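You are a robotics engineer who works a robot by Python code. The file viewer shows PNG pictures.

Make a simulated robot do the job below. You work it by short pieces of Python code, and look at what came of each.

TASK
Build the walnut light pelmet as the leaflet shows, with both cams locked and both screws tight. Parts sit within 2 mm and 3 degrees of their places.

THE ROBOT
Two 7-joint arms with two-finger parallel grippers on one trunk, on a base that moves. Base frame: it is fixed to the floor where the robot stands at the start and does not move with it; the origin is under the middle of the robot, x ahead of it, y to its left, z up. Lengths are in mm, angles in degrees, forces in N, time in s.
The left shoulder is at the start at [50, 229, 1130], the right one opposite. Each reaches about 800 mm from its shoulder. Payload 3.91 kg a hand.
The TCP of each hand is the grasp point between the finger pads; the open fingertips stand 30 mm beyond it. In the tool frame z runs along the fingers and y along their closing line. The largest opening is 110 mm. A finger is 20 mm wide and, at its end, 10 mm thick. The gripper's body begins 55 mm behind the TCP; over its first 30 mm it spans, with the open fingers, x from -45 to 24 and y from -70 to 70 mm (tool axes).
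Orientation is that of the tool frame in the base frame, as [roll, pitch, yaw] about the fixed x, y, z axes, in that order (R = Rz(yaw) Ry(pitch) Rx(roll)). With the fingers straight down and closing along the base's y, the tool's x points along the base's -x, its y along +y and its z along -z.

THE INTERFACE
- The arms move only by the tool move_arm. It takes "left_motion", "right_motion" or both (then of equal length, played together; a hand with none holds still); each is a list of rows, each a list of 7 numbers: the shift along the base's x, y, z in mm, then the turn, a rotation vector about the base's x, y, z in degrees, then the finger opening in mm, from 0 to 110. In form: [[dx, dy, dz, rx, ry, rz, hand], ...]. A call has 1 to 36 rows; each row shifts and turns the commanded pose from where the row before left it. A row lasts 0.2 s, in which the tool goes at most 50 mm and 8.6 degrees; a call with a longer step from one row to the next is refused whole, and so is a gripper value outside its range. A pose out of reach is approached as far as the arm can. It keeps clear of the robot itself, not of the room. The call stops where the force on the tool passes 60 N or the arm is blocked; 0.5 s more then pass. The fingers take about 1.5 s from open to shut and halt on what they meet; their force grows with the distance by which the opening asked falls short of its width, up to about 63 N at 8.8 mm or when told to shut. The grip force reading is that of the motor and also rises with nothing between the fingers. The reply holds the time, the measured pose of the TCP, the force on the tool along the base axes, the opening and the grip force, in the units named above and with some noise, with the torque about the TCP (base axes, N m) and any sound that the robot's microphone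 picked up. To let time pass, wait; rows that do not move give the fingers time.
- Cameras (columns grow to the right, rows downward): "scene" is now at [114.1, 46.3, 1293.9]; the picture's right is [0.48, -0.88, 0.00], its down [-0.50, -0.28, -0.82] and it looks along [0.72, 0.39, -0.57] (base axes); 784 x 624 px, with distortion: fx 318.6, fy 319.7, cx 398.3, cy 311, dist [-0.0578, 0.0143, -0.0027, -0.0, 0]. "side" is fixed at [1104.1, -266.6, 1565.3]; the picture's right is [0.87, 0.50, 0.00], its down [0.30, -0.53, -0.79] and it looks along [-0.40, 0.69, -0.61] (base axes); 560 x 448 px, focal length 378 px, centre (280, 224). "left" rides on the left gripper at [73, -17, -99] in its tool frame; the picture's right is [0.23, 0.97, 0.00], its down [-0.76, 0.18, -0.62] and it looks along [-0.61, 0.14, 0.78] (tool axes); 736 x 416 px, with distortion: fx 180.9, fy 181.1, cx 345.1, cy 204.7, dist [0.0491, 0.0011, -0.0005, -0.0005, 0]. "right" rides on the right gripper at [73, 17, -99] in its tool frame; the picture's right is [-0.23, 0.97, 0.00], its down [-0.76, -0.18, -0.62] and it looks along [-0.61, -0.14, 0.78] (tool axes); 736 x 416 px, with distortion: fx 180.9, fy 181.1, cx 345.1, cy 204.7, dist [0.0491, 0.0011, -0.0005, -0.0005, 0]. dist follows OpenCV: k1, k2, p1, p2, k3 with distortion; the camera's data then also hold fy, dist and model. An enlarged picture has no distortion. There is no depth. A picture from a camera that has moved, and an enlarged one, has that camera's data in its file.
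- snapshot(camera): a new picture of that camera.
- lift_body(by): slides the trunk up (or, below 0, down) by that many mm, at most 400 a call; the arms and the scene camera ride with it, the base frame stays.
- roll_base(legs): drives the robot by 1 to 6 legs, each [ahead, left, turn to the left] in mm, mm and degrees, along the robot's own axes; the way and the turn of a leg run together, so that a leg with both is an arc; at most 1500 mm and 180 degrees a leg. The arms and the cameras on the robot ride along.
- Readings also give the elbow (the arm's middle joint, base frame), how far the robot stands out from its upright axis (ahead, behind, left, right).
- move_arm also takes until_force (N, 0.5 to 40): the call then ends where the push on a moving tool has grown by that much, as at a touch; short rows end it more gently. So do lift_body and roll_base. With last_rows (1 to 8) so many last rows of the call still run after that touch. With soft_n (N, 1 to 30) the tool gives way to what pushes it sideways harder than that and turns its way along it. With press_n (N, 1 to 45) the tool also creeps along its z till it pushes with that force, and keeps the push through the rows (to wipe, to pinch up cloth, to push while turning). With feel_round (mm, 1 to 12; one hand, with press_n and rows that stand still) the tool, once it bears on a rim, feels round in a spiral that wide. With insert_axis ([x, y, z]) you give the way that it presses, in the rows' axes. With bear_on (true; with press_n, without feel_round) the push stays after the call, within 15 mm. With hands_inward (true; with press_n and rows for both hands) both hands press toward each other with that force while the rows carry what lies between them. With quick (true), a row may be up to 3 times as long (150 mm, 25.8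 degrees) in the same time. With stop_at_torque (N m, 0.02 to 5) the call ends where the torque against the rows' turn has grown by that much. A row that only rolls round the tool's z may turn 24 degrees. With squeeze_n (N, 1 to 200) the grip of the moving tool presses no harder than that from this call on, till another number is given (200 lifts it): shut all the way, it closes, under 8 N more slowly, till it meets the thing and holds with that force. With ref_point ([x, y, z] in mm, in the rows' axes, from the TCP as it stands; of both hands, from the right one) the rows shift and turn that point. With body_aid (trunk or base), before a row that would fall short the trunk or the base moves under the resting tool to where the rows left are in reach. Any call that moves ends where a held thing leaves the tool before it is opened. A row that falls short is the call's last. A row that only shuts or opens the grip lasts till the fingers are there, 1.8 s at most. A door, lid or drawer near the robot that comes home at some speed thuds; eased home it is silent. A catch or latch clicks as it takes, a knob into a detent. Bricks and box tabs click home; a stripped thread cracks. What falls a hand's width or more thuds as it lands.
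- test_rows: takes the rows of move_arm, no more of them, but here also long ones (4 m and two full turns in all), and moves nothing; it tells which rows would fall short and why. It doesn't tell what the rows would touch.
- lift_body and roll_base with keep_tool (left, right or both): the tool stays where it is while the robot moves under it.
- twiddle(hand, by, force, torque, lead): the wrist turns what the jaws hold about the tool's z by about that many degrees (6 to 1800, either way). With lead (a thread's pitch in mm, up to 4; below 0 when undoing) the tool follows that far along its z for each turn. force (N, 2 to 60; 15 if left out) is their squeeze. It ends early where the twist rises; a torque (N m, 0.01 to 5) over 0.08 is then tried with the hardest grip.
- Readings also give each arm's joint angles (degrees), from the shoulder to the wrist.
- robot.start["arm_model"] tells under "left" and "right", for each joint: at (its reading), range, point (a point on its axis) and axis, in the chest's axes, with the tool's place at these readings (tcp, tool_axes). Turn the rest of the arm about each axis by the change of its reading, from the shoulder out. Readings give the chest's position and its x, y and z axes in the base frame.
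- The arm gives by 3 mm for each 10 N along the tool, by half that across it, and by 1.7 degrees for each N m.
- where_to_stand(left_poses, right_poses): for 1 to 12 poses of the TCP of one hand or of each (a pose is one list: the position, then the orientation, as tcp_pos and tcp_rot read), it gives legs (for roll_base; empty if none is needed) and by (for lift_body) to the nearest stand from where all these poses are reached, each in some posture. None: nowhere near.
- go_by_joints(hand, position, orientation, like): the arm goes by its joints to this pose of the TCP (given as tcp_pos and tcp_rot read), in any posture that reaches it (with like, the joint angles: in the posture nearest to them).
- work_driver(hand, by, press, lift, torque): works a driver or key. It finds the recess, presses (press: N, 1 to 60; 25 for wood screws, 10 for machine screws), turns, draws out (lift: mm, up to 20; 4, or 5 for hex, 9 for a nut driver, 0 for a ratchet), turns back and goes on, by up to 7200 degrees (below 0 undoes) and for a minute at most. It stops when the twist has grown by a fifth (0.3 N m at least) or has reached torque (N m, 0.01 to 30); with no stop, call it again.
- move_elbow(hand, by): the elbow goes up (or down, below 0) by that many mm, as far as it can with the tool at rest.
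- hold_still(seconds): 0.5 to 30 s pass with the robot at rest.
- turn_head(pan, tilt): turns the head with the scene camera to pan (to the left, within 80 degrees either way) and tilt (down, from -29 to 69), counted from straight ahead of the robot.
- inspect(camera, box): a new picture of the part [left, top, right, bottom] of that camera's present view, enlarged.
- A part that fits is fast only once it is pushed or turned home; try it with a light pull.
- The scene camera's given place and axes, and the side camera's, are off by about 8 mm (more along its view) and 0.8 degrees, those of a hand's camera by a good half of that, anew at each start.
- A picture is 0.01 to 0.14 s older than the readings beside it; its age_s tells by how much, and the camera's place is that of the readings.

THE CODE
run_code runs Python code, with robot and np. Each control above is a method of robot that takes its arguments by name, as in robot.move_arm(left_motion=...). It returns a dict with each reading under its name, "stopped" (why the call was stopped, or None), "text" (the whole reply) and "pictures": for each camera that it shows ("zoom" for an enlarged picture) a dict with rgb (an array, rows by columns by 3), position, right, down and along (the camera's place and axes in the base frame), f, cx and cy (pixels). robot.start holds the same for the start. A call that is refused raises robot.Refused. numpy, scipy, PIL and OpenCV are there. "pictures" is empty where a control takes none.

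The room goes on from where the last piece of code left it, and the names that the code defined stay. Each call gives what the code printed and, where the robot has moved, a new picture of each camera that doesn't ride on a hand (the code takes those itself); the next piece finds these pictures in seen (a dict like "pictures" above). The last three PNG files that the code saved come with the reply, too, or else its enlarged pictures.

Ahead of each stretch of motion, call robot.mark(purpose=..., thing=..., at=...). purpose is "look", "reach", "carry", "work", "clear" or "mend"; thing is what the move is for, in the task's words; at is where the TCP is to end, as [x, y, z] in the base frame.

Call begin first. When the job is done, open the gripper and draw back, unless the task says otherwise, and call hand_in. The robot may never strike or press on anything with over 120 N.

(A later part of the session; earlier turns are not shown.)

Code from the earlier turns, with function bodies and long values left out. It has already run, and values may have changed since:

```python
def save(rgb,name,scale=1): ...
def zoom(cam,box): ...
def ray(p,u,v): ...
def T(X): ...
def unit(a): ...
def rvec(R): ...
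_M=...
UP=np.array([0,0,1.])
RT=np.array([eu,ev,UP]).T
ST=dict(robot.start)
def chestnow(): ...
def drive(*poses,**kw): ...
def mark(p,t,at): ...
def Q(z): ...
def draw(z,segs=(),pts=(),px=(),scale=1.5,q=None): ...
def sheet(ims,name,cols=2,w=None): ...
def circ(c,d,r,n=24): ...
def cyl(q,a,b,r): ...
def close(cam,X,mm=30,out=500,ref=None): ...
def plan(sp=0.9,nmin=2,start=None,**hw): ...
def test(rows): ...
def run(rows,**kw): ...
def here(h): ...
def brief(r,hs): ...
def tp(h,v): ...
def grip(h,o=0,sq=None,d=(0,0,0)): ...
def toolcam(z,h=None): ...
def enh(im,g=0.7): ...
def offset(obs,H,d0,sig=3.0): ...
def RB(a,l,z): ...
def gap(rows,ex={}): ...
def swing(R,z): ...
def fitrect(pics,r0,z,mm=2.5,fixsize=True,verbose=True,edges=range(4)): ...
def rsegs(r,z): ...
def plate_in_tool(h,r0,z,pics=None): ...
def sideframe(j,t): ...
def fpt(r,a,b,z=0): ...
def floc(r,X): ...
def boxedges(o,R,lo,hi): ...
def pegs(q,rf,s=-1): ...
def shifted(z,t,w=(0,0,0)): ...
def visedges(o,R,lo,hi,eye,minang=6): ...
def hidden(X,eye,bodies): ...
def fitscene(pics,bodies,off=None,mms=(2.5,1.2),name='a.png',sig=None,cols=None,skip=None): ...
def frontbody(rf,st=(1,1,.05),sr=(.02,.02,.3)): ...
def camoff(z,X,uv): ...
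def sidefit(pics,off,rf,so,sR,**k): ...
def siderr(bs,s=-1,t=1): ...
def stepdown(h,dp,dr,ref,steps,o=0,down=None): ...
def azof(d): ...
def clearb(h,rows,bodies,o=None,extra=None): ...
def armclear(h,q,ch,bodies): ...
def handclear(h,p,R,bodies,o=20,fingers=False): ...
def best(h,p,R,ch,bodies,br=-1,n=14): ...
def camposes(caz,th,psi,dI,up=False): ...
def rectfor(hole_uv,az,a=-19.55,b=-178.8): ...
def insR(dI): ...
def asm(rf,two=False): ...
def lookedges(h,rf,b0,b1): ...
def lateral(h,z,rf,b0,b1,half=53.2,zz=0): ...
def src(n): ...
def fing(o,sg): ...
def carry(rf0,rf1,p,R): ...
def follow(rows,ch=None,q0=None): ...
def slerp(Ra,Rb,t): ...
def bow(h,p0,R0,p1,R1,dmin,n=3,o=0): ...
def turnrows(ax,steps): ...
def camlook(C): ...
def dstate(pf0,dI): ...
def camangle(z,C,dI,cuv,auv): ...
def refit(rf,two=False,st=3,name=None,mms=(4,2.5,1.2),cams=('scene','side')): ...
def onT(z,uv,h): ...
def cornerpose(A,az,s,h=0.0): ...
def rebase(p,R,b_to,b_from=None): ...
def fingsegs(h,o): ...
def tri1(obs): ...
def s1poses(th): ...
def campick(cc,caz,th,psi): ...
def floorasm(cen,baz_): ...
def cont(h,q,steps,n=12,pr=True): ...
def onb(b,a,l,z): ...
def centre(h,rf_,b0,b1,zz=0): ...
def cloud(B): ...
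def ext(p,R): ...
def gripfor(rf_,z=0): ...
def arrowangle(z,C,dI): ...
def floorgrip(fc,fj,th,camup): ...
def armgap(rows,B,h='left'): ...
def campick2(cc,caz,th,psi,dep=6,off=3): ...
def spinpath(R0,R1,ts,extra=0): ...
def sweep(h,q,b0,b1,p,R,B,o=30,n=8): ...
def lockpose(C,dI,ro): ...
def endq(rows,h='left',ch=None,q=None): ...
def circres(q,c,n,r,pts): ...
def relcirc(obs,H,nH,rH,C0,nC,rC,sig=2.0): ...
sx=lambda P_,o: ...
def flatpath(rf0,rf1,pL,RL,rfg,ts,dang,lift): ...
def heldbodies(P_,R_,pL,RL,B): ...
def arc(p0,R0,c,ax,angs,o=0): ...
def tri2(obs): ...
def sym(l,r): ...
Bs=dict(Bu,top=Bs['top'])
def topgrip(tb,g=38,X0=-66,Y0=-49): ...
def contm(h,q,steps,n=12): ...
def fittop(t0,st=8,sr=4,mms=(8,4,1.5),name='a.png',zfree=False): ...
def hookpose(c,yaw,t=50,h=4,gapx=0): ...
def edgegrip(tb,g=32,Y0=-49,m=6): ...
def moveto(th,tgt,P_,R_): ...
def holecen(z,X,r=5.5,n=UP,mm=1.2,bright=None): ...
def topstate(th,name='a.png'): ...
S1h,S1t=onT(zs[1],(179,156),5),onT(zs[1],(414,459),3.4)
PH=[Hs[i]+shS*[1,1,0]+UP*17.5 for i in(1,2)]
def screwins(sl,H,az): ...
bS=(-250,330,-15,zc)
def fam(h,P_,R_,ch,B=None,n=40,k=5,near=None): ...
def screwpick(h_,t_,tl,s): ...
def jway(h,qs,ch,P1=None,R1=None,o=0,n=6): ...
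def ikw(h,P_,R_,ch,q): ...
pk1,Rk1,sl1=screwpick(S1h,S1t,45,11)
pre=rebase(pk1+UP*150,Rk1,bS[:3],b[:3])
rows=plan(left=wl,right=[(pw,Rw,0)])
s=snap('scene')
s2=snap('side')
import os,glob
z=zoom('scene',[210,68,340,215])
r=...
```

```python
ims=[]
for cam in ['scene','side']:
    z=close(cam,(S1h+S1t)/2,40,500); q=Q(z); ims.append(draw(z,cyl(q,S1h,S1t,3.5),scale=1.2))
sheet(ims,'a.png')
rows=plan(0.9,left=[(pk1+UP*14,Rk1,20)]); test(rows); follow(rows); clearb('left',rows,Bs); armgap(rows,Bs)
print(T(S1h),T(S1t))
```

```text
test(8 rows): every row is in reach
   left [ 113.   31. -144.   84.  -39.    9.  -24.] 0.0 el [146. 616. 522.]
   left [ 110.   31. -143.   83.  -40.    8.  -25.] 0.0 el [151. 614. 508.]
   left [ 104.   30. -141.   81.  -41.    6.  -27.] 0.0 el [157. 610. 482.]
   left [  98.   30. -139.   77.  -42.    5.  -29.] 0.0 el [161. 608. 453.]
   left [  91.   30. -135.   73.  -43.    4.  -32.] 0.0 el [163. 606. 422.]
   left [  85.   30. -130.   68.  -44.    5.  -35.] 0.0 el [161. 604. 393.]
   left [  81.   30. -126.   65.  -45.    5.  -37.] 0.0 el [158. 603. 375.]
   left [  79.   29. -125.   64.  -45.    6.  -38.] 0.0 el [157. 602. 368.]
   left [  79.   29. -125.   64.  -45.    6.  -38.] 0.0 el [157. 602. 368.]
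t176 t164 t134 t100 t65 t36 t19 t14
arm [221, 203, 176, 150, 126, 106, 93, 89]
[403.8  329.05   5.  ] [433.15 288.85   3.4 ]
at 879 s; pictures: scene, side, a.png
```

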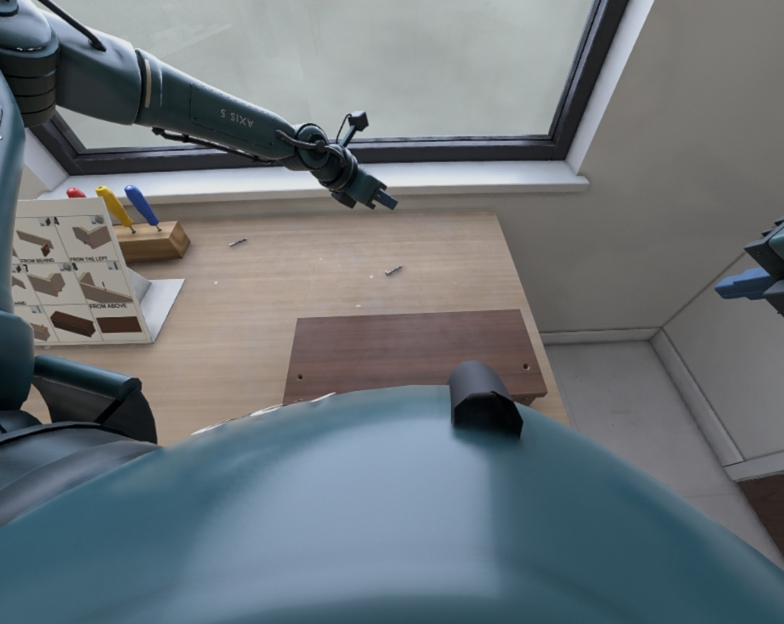

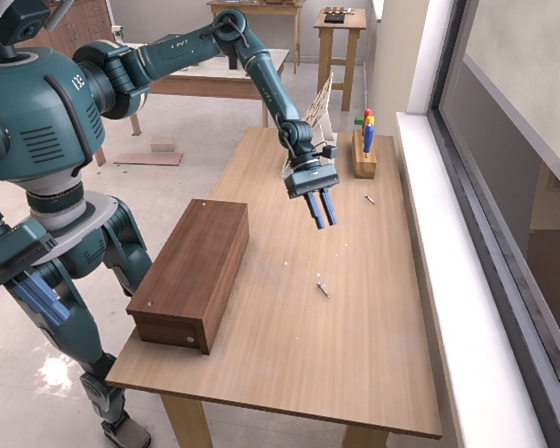

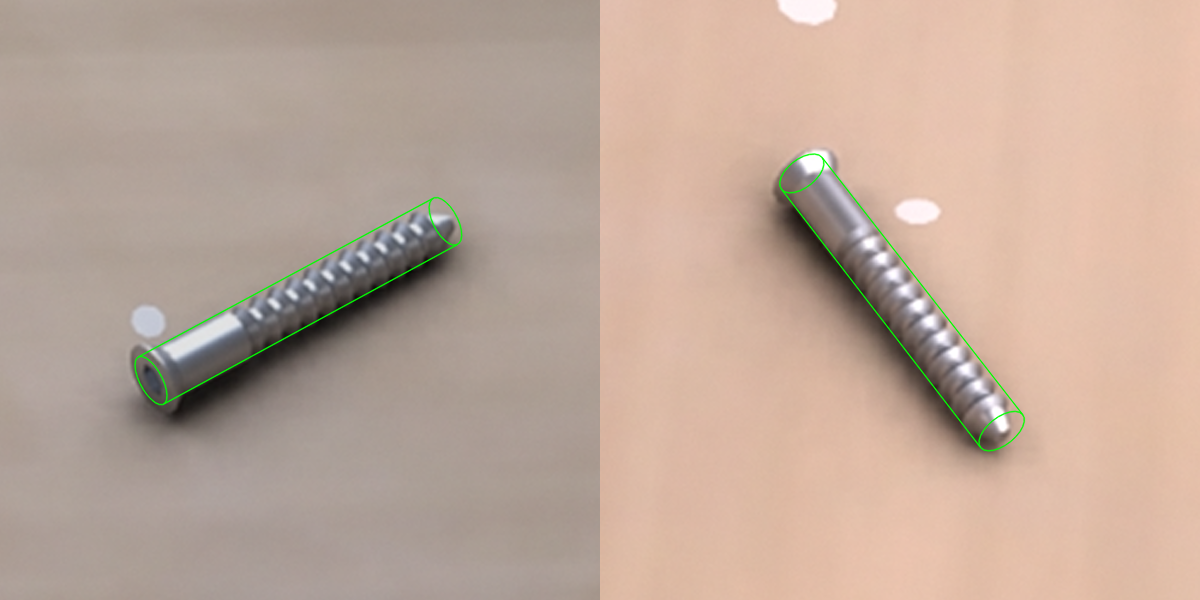

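```python
r=run(rows)
ims=[]
for cam in ['left','side','scene']:
    z=close(cam,(S1h+S1t)/2+UP*6,42,500); q=Q(z); ims.append(draw(z,cyl(q,S1h,S1t,3.5)+fingsegs('left',20) if False else cyl(q,S1h,S1t,3.5),scale=1.2))
    globals()['z_'+cam]=z
sheet(ims,'a.png',3)
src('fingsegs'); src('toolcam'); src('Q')
print(T(here('left')[0])-T(pk1), rvec(RT.T@Rk1@here('left')[1].T@RT))
```

```text
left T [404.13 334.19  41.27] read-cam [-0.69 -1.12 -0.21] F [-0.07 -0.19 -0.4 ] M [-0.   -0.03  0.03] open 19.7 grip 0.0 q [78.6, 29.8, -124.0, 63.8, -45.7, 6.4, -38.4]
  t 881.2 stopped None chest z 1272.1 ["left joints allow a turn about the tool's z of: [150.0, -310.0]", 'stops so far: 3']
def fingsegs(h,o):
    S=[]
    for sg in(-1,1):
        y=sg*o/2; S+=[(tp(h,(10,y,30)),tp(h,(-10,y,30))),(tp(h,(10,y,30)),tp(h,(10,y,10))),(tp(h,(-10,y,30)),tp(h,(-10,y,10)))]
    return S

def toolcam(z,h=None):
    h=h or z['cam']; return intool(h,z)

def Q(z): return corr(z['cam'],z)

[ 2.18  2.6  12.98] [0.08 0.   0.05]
at 881 s; pictures: scene, side, a.png
```

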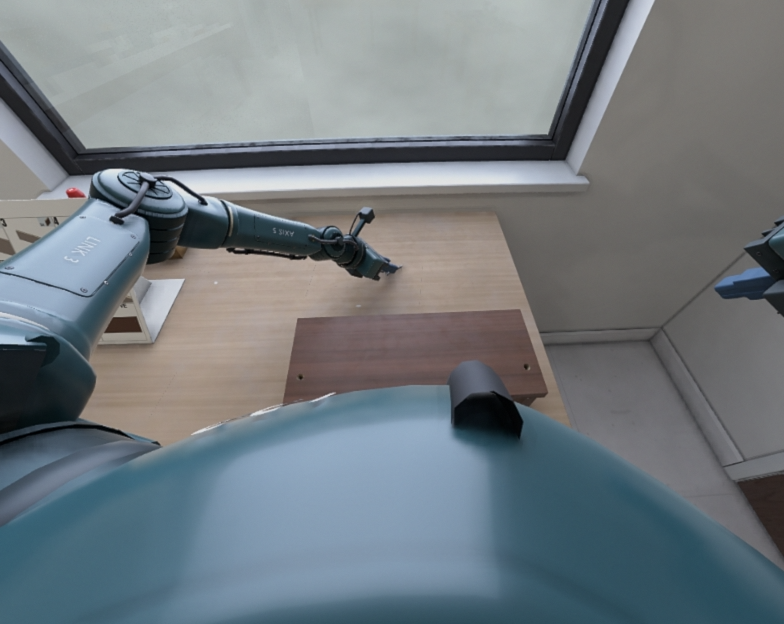

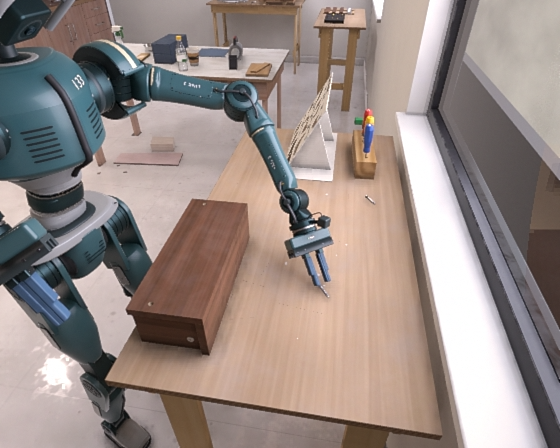

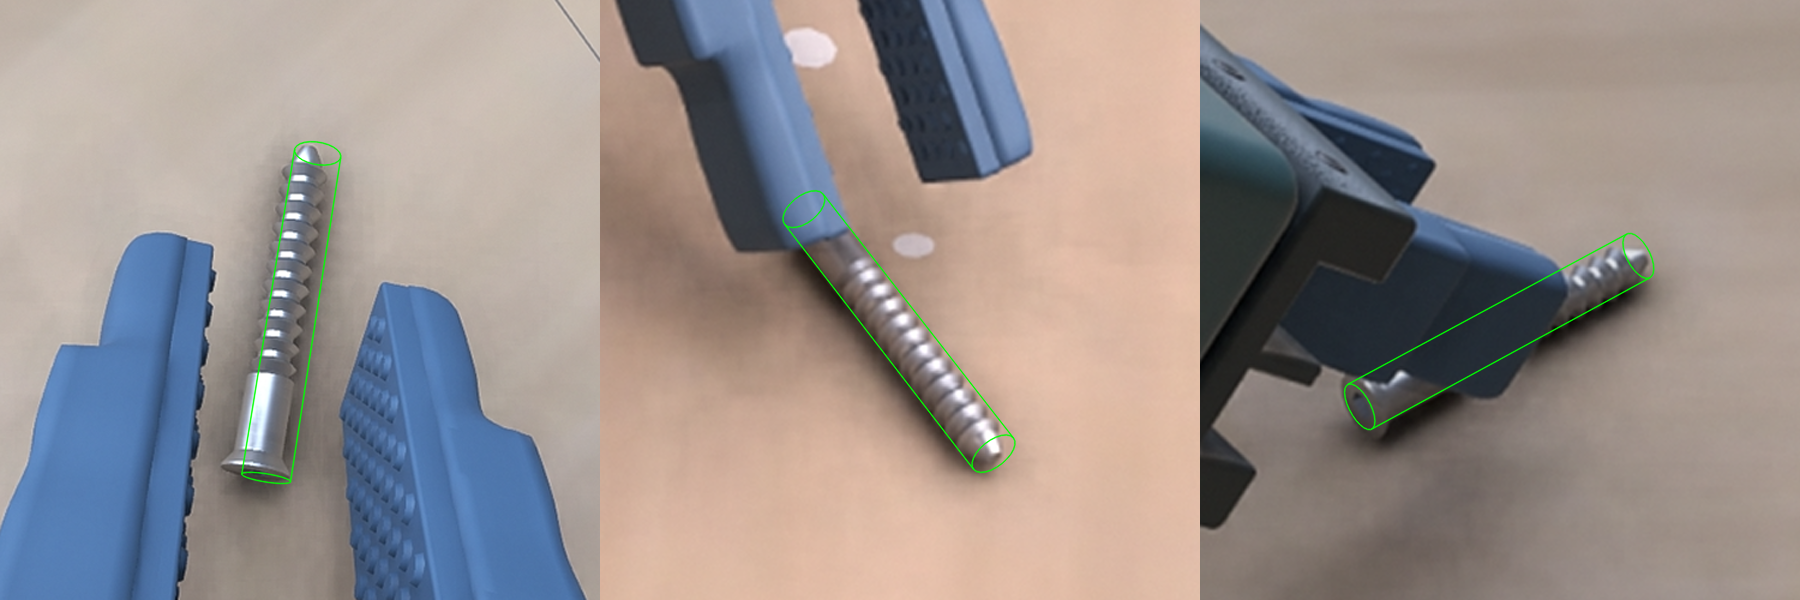

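```python
z=z_left
h_=onT(z,(257/1.2,466/1.2),5.0); t_=onT(z,(308/1.2,146/1.2),3.4)
print(T(h_),T(t_),np.linalg.norm(h_-t_))
p,R=here('left'); print(R.T@(h_-p),R.T@(t_-p))
P_,R_,sl=screwpick(h_,t_,45,11); print(T(P_),T(p),RT.T@rvec(R_@R.T))
save(draw(z,fingsegs('left',19.7)+cyl(Q(z),h_,t_,3.5),scale=1.8),'a.png')
```

```text
[405.92 328.8    5.  ] [434.95 289.13   3.4 ] 49.1754183490434
[-21.86   1.7   29.45] [11.72  1.6  65.37]
[404.07 331.33  28.28] [404.13 334.19  41.27] [0.08 0.   0.11]
at 881 s; pictures: a.png
```

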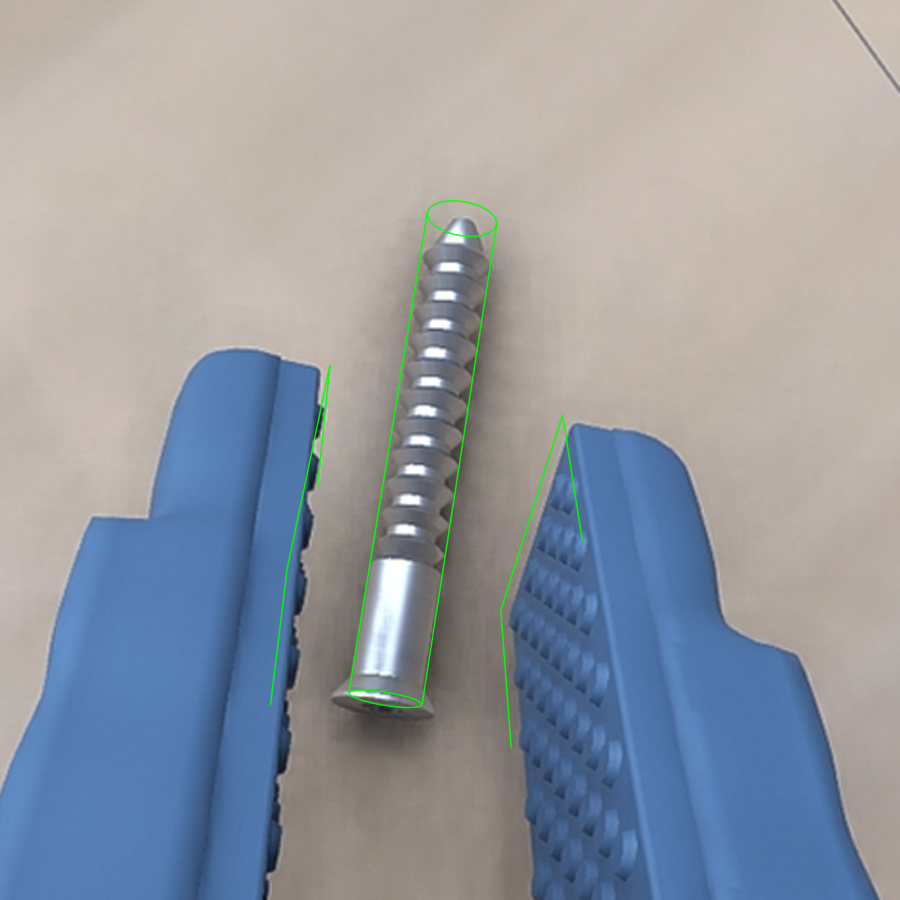

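```python
P_,R_,sl=screwpick(h_,t_,45,10.3)
rows=stepdown('left',P_-p,rvec(R_@R.T),p,[4,4,3,2,1,1,1],o=19.7)
r=run(rows,until_force=2.5)
z=close('left',(h_+t_)/2+UP*3,36,500); z2=close('side',(h_+t_)/2+UP*3,36,500)
sheet([draw(z,scale=1.5),draw(z2,scale=1.5)],'a.png')
```

```text
left T [402.83 333.6   28.34] read-cam [-0.66 -2.73 -0.39] F [0.55 0.32 0.7 ] M [ 0.01 -0.01 -0.02] open 19.7 grip 0.1 q [75.6, 29.1, -121.4, 61.4, -46.2, 6.9, -40.2]
  t 883.1 stopped stopped in row 7 (left hand): the force on the tool changed by as much as was asked; the commanded pose now lies on the row's line, as far along as the tool got chest z 1272.1 ["left joints allow a turn about the tool's z of: [150.0, -310.0]", 'stops so far: 3', "stopped in row 7 (left hand): the force on the tool changed by as much as was asked; the commanded pose now lies on the row's line, as far along as the tool got"]
at 883 s; pictures: scene, side, a.png
```

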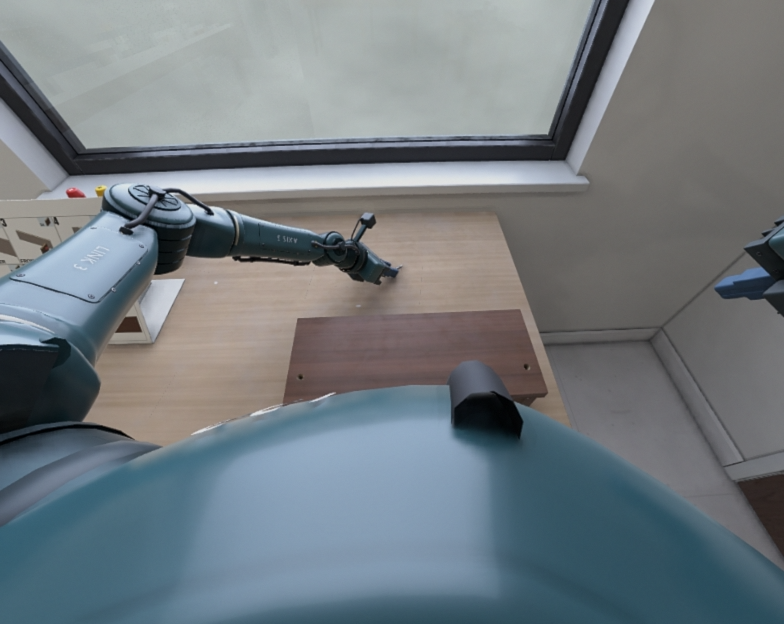

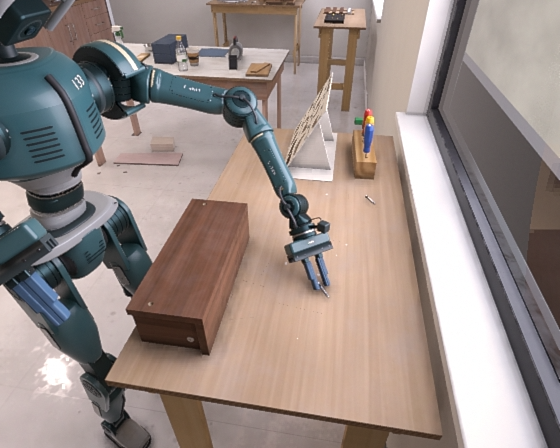

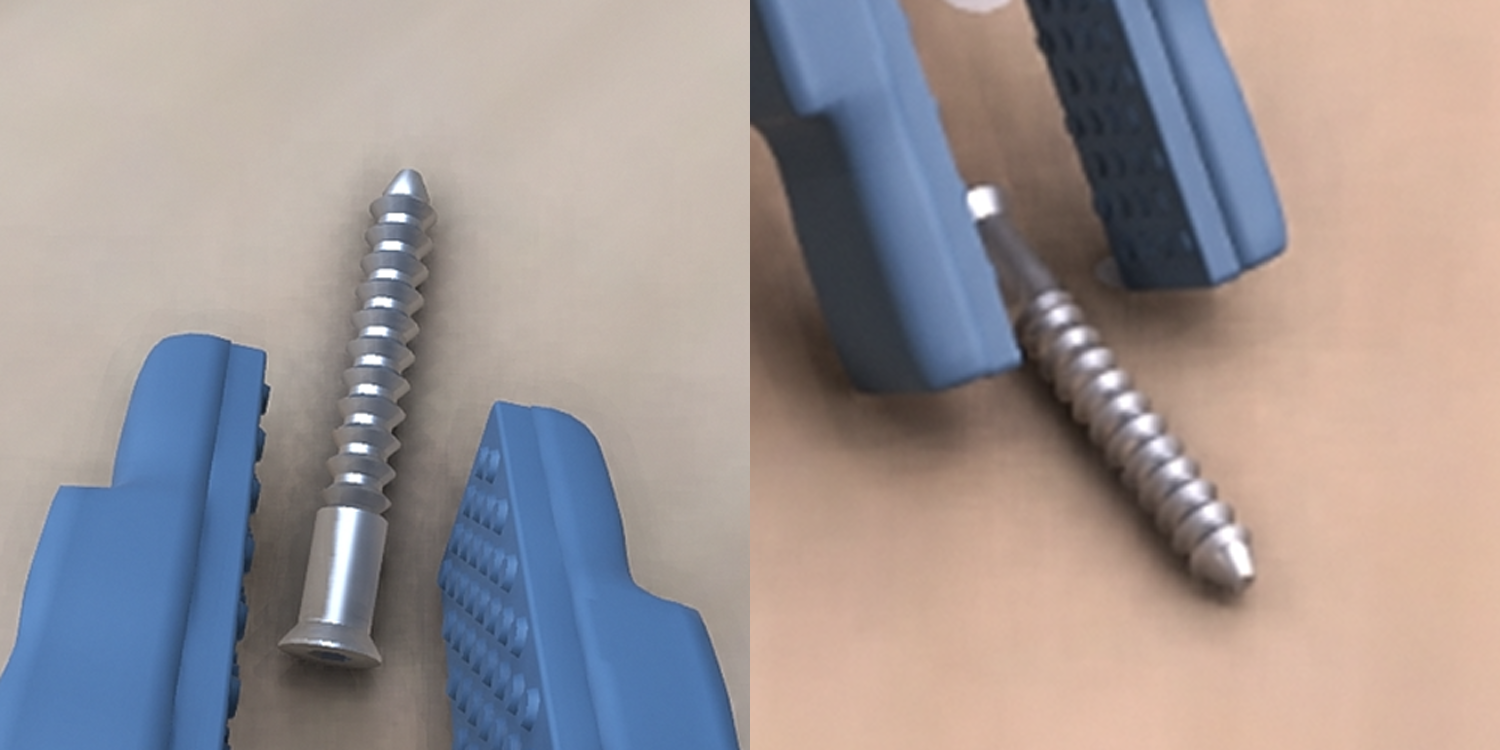

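```python
r=grip('left',0,45)
z=close('left',(h_+t_)/2+UP*3,36,500); z2=close('side',(h_+t_)/2+UP*3,36,500); z3=close('scene',(h_+t_)/2+UP*3,36,500)
sheet([draw(z,scale=1.3),draw(z2,scale=1.3),draw(z3,scale=1.3)],'a.png',3)
```

```text
left T [402.82 332.06  27.85] read-cam [-0.72 -1.37  0.11] F [ 0.22  0.02 -0.6 ] M [ 0.01 -0.    0.03] open 5.4 grip 38.9 q [75.8, 29.0, -121.7, 61.4, -46.2, 6.8, -40.0]
  t 884.9 stopped None chest z 1272.1 ['left_mean force: [-0.04, 0.0, 0.22]', 'right_mean force: [-0.18, 0.23, -0.04]', "left joints allow a turn about the tool's z of: [150.0, -310.0]", 'stops so far: 3']
at 885 s; pictures: scene, side, a.png
```

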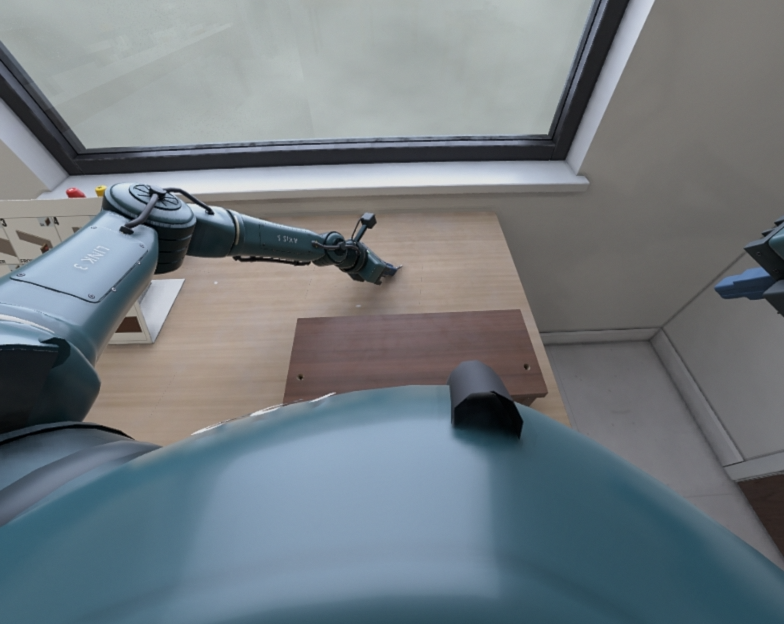

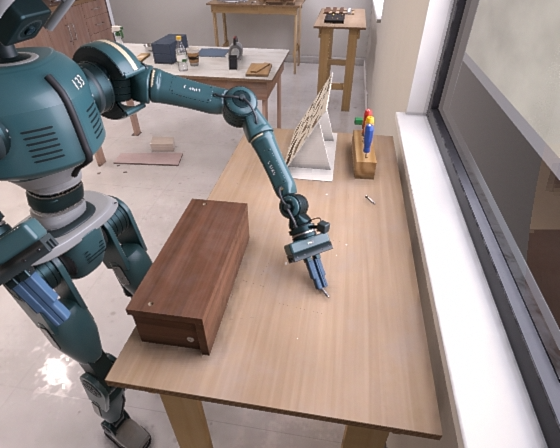

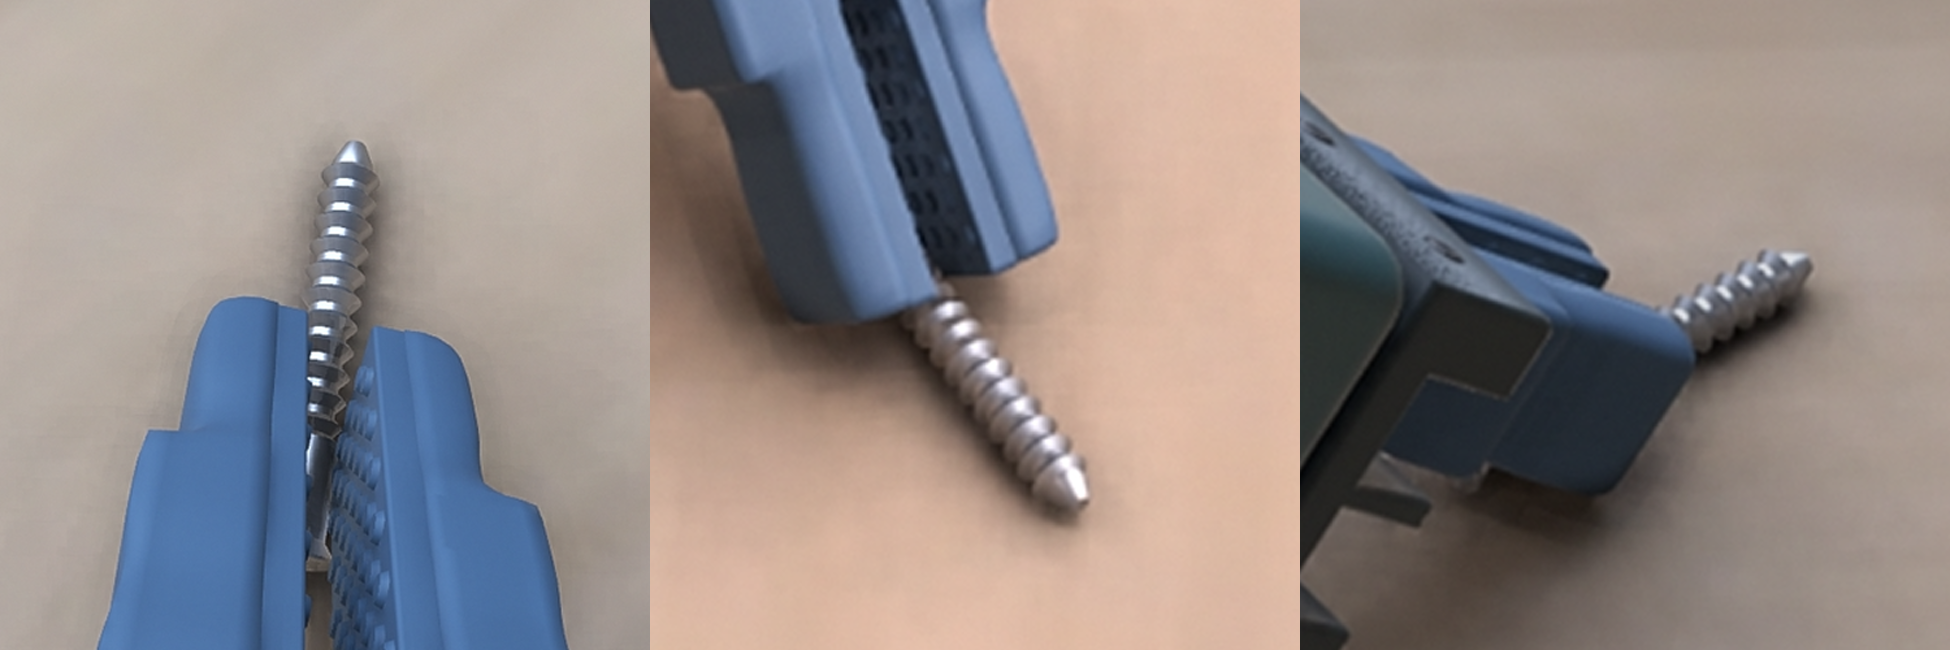

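```python
p,R=here('left'); qt=toolcam(z)
def onplane_y(qt,uv):
    o,d=ray(qt,*uv); return o+d*(0-o[1])/d[1]
tipw=onT(z,(353/1.3,142/1.3),3.4); print(R.T@(tipw-p))
tw2,e=tri2([(z2,((1084-650)/1.3,503/1.3)),(z3,((1810-1300)/1.3,262/1.3))]); print(T(tw2),e,T(tipw))
tipl=R.T@(tipw-p); tipl[1]=0; a_=unit(sl[1]-sl[0]); sl1=[tipl-a_*49.6,tipl]; print(sl1,sl)
pI1,RI1=screwins(sl1,PH[1],-75)
ch=chestnow(); q0=np.array(ST['left_joint angles'])
s_=fam('left',pI1+UP*20,RI1,ch,Bs,n=60,k=8,near=np.array([90,40,-130,80,20,-20,75]))
print(_M['left']['rng'])
```

```text
[19.98 -0.54 54.5 ]
[433.65 288.04   3.33] [0.38, 0.38] [434.2  289.78   3.4 ]
[array([-13.93,   0.  ,  18.31]), array([19.98,  0.  , 54.5 ])] [array([-13.75,  -0.  ,  19.18]), array([19.87, -0.  , 55.07])]
    m14 [118, -3, -132, 119, 23, -31, 112] [122, 434, 562] 170
    m25 [76, 16, -96, 119, 40, -58, 54] [161, 528, 355] 168
    m25 [74, 17, -95, 119, 39, -59, 52] [159, 529, 346] 161
    m25 [73, 17, -94, 119, 39, -60, 51] [157, 530, 340] 155
    m25 [70, 17, -91, 119, 39, -62, 49] [153, 532, 327] 144
    m25 [62, 16, -84, 119, 37, -67, 42] [137, 534, 290] 109
    m25 [50, 14, -73, 119, 34, -74, 31] [103, 531, 238] 59
    m25 [49, 14, -72, 119, 34, -75, 30] [100, 530, 234] 55
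[[ -66.  170.]
 [ -23.  147.]
 [-147.  147.]
 [   2.  144.]
 [-164.  164.]
 [-115.  115.]
 [-172.  172.]]
at 885 s; pictures: none, as the robot has not moved
```

```python
p,R=here('left')
for d in (20,0,-21,-24): print(d,handclear('left',pI1+UP*d,RI1,Bs,6,True))
qa=ikw('left',p+UP*70,R,ch,q0)
qb=ikw('left',pI1+UP*50,RI1,ch,np.array([85,14,-105,119,38,-50,65.]))
wp=[(p+UP*40,R,0)]+jway('left',[qa,qb],ch,pI1+UP*50,RI1,n=8)+[(pI1+UP*7,RI1,0)]
for w in wp: print(np.round(T(w[0])),np.round(RT.T@w[1][:,2],2))
rows=plan(0.9,left=wp); test(rows); follow(rows)
scr=np.array([sl1[0]+(sl1[1]-sl1[0])*t for t in np.linspace(0,1,6)])
clearb('left',rows,Bs,6,scr); armgap(rows,Bs)
```

```text
20 45.053665325135135
0 25.053719248460204
-21 4.053775867951639
-24 1.0537839564504168
  ik [91, 31, -134, 73, -45, 5, -30] 0.0
  ik [91, 15, -103, 120, 45, -52, 63] 0.0
[403. 332.  68.] [ 0.41 -0.57 -0.71]
[374. 267. 126.] [ 0.41 -0.69 -0.6 ]
[342. 216. 154.] [ 0.41 -0.75 -0.51]
[308. 176. 178.] [ 0.41 -0.79 -0.46]
[270. 148. 198.] [ 0.41 -0.79 -0.45]
[228. 128. 211.] [ 0.39 -0.78 -0.48]
[180. 118. 220.] [ 0.35 -0.76 -0.55]
[126. 118. 224.] [ 0.27 -0.72 -0.63]
[ 69. 130. 228.] [ 0.18 -0.66 -0.73]
[ 69. 130. 185.] [ 0.18 -0.66 -0.73]
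test(29 rows): every row is in reach
   left [  77.   30. -123.   63.  -46.    6.  -39.] 0.0 el [156. 602. 360.]
   left [  91.   28. -130.   80.  -31.   -3.  -18.] 0.0 el [166. 595. 424.]
   left [  91.   26. -123.   89.  -13.  -14.   -2.] 0.0 el [168. 579. 424.]
   left [  89.   23. -115.   98.    6.  -25.   13.] 0.0 el [170. 565. 418.]
   left [  86.   21. -106.  108.   24.  -39.   30.] 0.0 el [170. 549. 405.]
   left [ 82.  17. -97. 119.  42. -57.  52.] 0.0 el [168. 528. 387.]
   left [ 76.  16. -99. 118.  38. -56.  56.] 0.0 el [162. 526. 356.]
t7 t31 t54 t71 t86 t98 t97 t96 t90 t82 t76 t71 t67 t59 t55 t58 t59 t58 t64 t57 t57 t52 t51 t51 t50 t50 t33 t13 t7
arm [85, 102, 112, 114, 114, 113, 111, 108, 106, 105, 104, 105, 107, 111, 115, 121, 127, 134, 140, 148, 155, 162, 170, 178, 187, 195, 184, 164, 157]
at 885 s; pictures: scene, side
```

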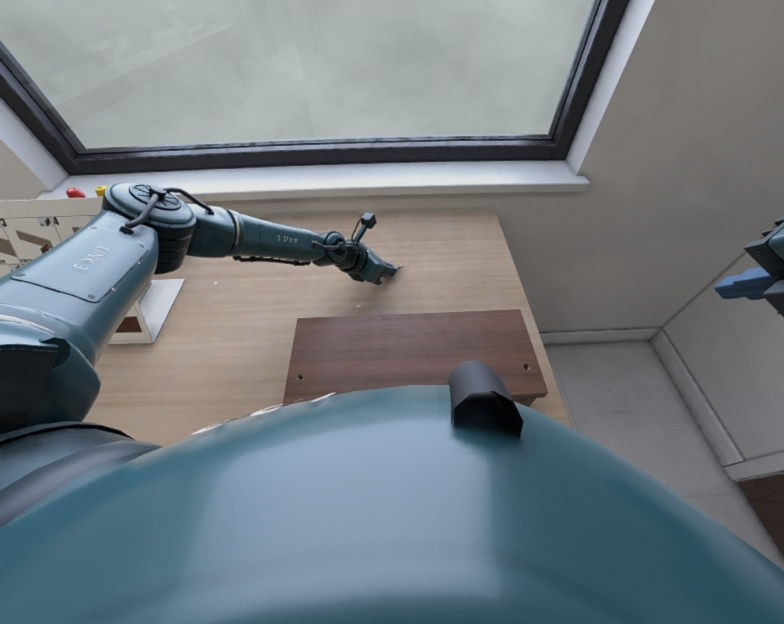

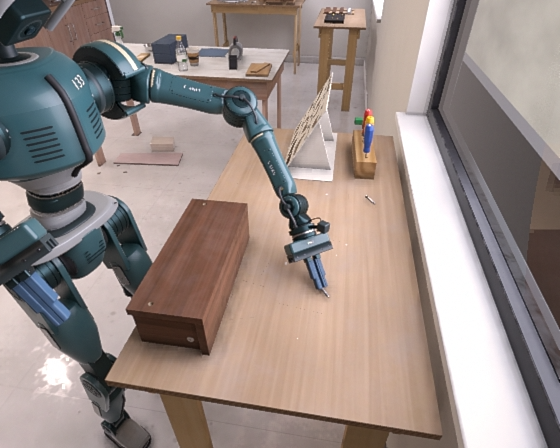

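```python
print(handclear('left',pI1-UP*21,RI1,Bs,6,False))
mark('carry','first screw',pI1-UP*20)
r=run(rows)
tip=tp('left',sl1[1]); zs={}
for cam in ['left','side','scene']:
    zs[cam]=close(cam,PH[1]+UP*10,32,500)
sheet([draw(zs[c],cyl(Q(zs[c]),tp('left',sl1[0]),tip,3.5)+circ(PH[1],UP,5.5),scale=1.3) for c in zs],'a.png',3)
```

```text
26.925962282198824
  left T [ 67.67 129.64 185.12] read-cam [ 0.69 -1.19 -0.46] F [-0.16  0.7   0.2 ] M [ 0.04 -0.05  0.  ] open 5.4 grip 38.7 q [76.1, 15.8, -99.1, 117.2, 37.8, -55.8, 55.7]
  t 891.4 stopped None chest z 1272.6 ["left joints allow a turn about the tool's z of: [200.0, -170.0]", 'stops so far: 3']
at 891 s; pictures: scene, side, a.png
```

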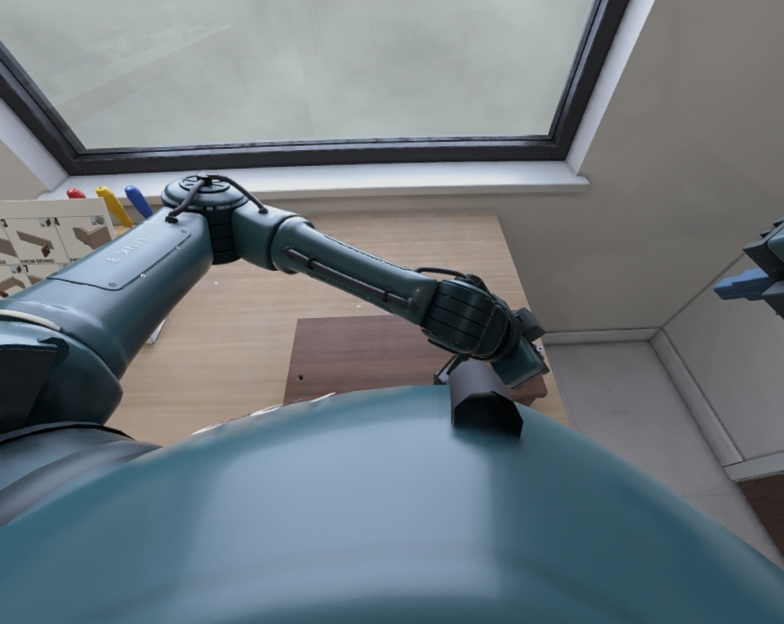

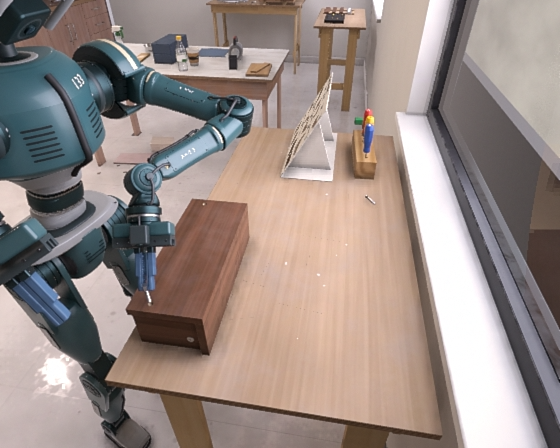

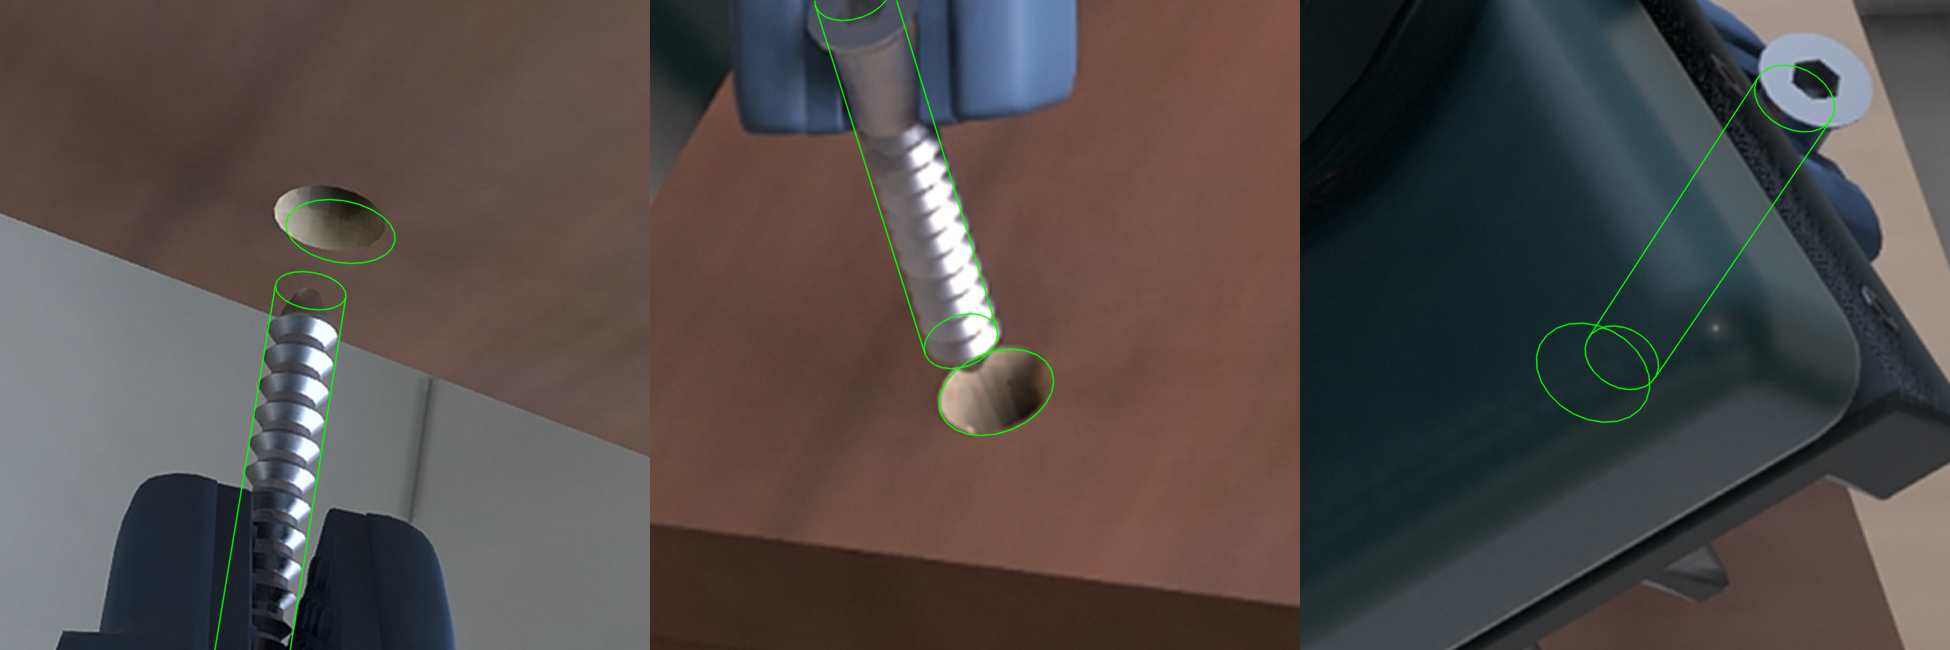

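```python
za=close('left',PH[1]+UP*4,12,600); zb=close('side',PH[1]+UP*4,12,600); zc=close('side',tp('left',sl1[0]),12,600)
sheet([enh(za['rgb']) if False else za['rgb'],zb['rgb'],zc['rgb']],'a.png',3)
for z_ in (za,zb): print(holecen(z_,PH[1]))
print(T(Q(zb)['position']),T(Q(za)['position']))
```

```text
(array([288.31, 175.73]), array([616.48,  35.27, 965.02]), np.float64(5.473103990029431))
(array([317.77, 360.67]), array([618.46,  34.83, 965.02]), np.float64(5.414034360407112))
[ 412.59 -350.21  719.95] [ 24.99 230.01 204.77]
at 891 s; pictures: a.png
```

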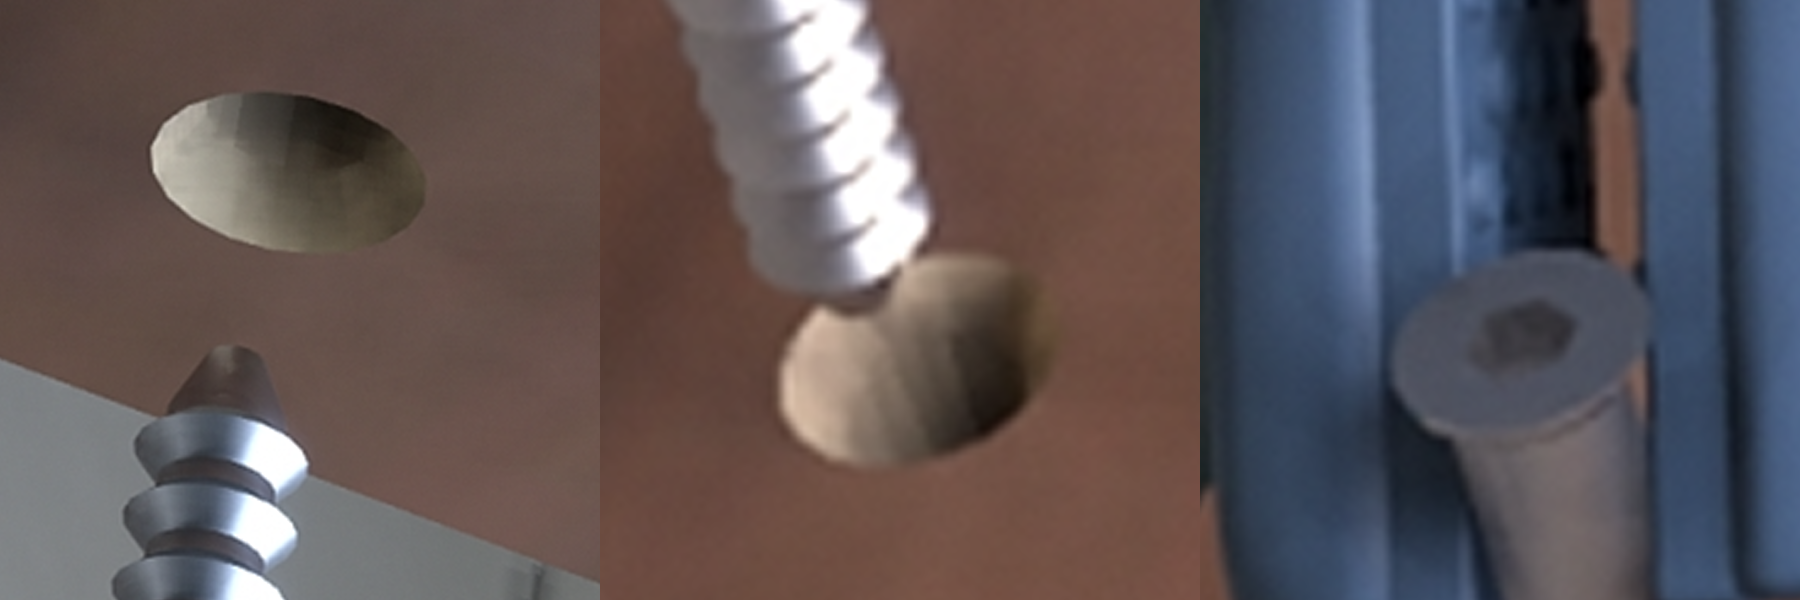

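```python
d=offset([(za,(288.5,173),(234,357)),(zb,(317.8,360.7),(260,299))],PH[1],PH[1]-tip)
tipw=PH[1]-d
# head: side + scene
hw,e=tri2([(zc,(322,342)),(zs['scene'],((1816-1300)/1.3,79/1.3))]); print(T(hw),e,'tip',T(tipw),np.linalg.norm(hw-tipw),'lean',np.degrees(np.arcsin(RT.T@unit(hw-tipw))))
# head on side ray at length 49.6..50
o,dd=ray(Q(zc),322,342); dd=unit(dd)
for L in (49.5,50):
    b=(o-tipw)@dd; c=(o-tipw)@(o-tipw)-L*L; t=-b-np.sqrt(b*b-c); print(L,T(o+dd*t))
```

```text
offset [-0.15  2.62 -6.81] prior [ 2.11 -0.03 -7.19] res [ 0.56 -0.05 -0.55 -0.03 -1.02  0.55  0.13]
[ 75.43 105.39 181.53] [0.16, 0.16] tip [ 75.43 105.01 131.29] 50.241101004418276 lean [ 0.    0.43 89.57]
49.5 [ 75.08 106.14 180.77]
50 [ 75.4  105.71 181.28]
at 891 s; pictures: none, as the robot has not moved
```

```python
p,R=here('left'); pA=p.copy(); zA=T(tipw)[2]
rows=stepdown('left',d,np.zeros(3),p,[1.5,2.5,4,4,4,4,3,2,2,1.5,1.5],o=0)
r=run(rows,until_force=5)
p2=here('left')[0]; print('depth',124.5-(zA+p2[2]-pA[2]))
for cam in ['left','side']: zs[cam]=close(cam,PH[1]+UP*10,32,500)
sheet([draw(zs[c],scale=1.3) for c in ['left','side']],'a.png',2)
```

```text
left T [ 69.15 133.24 157.3 ] read-cam [-1.68 -2.09 -0.05] F [-0.29  0.65  3.4 ] M [-0.04 -0.03  0.  ] open 5.4 grip 39.0 q [72.4, 16.3, -101.0, 115.5, 33.1, -53.7, 55.4]
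  t 893.7 stopped None chest z 1272.7 ["left joints allow a turn about the tool's z of: [190.0, -170.0]", 'stops so far: 3']
depth 21.024710823664464
at 894 s; pictures: scene, side, a.png
```

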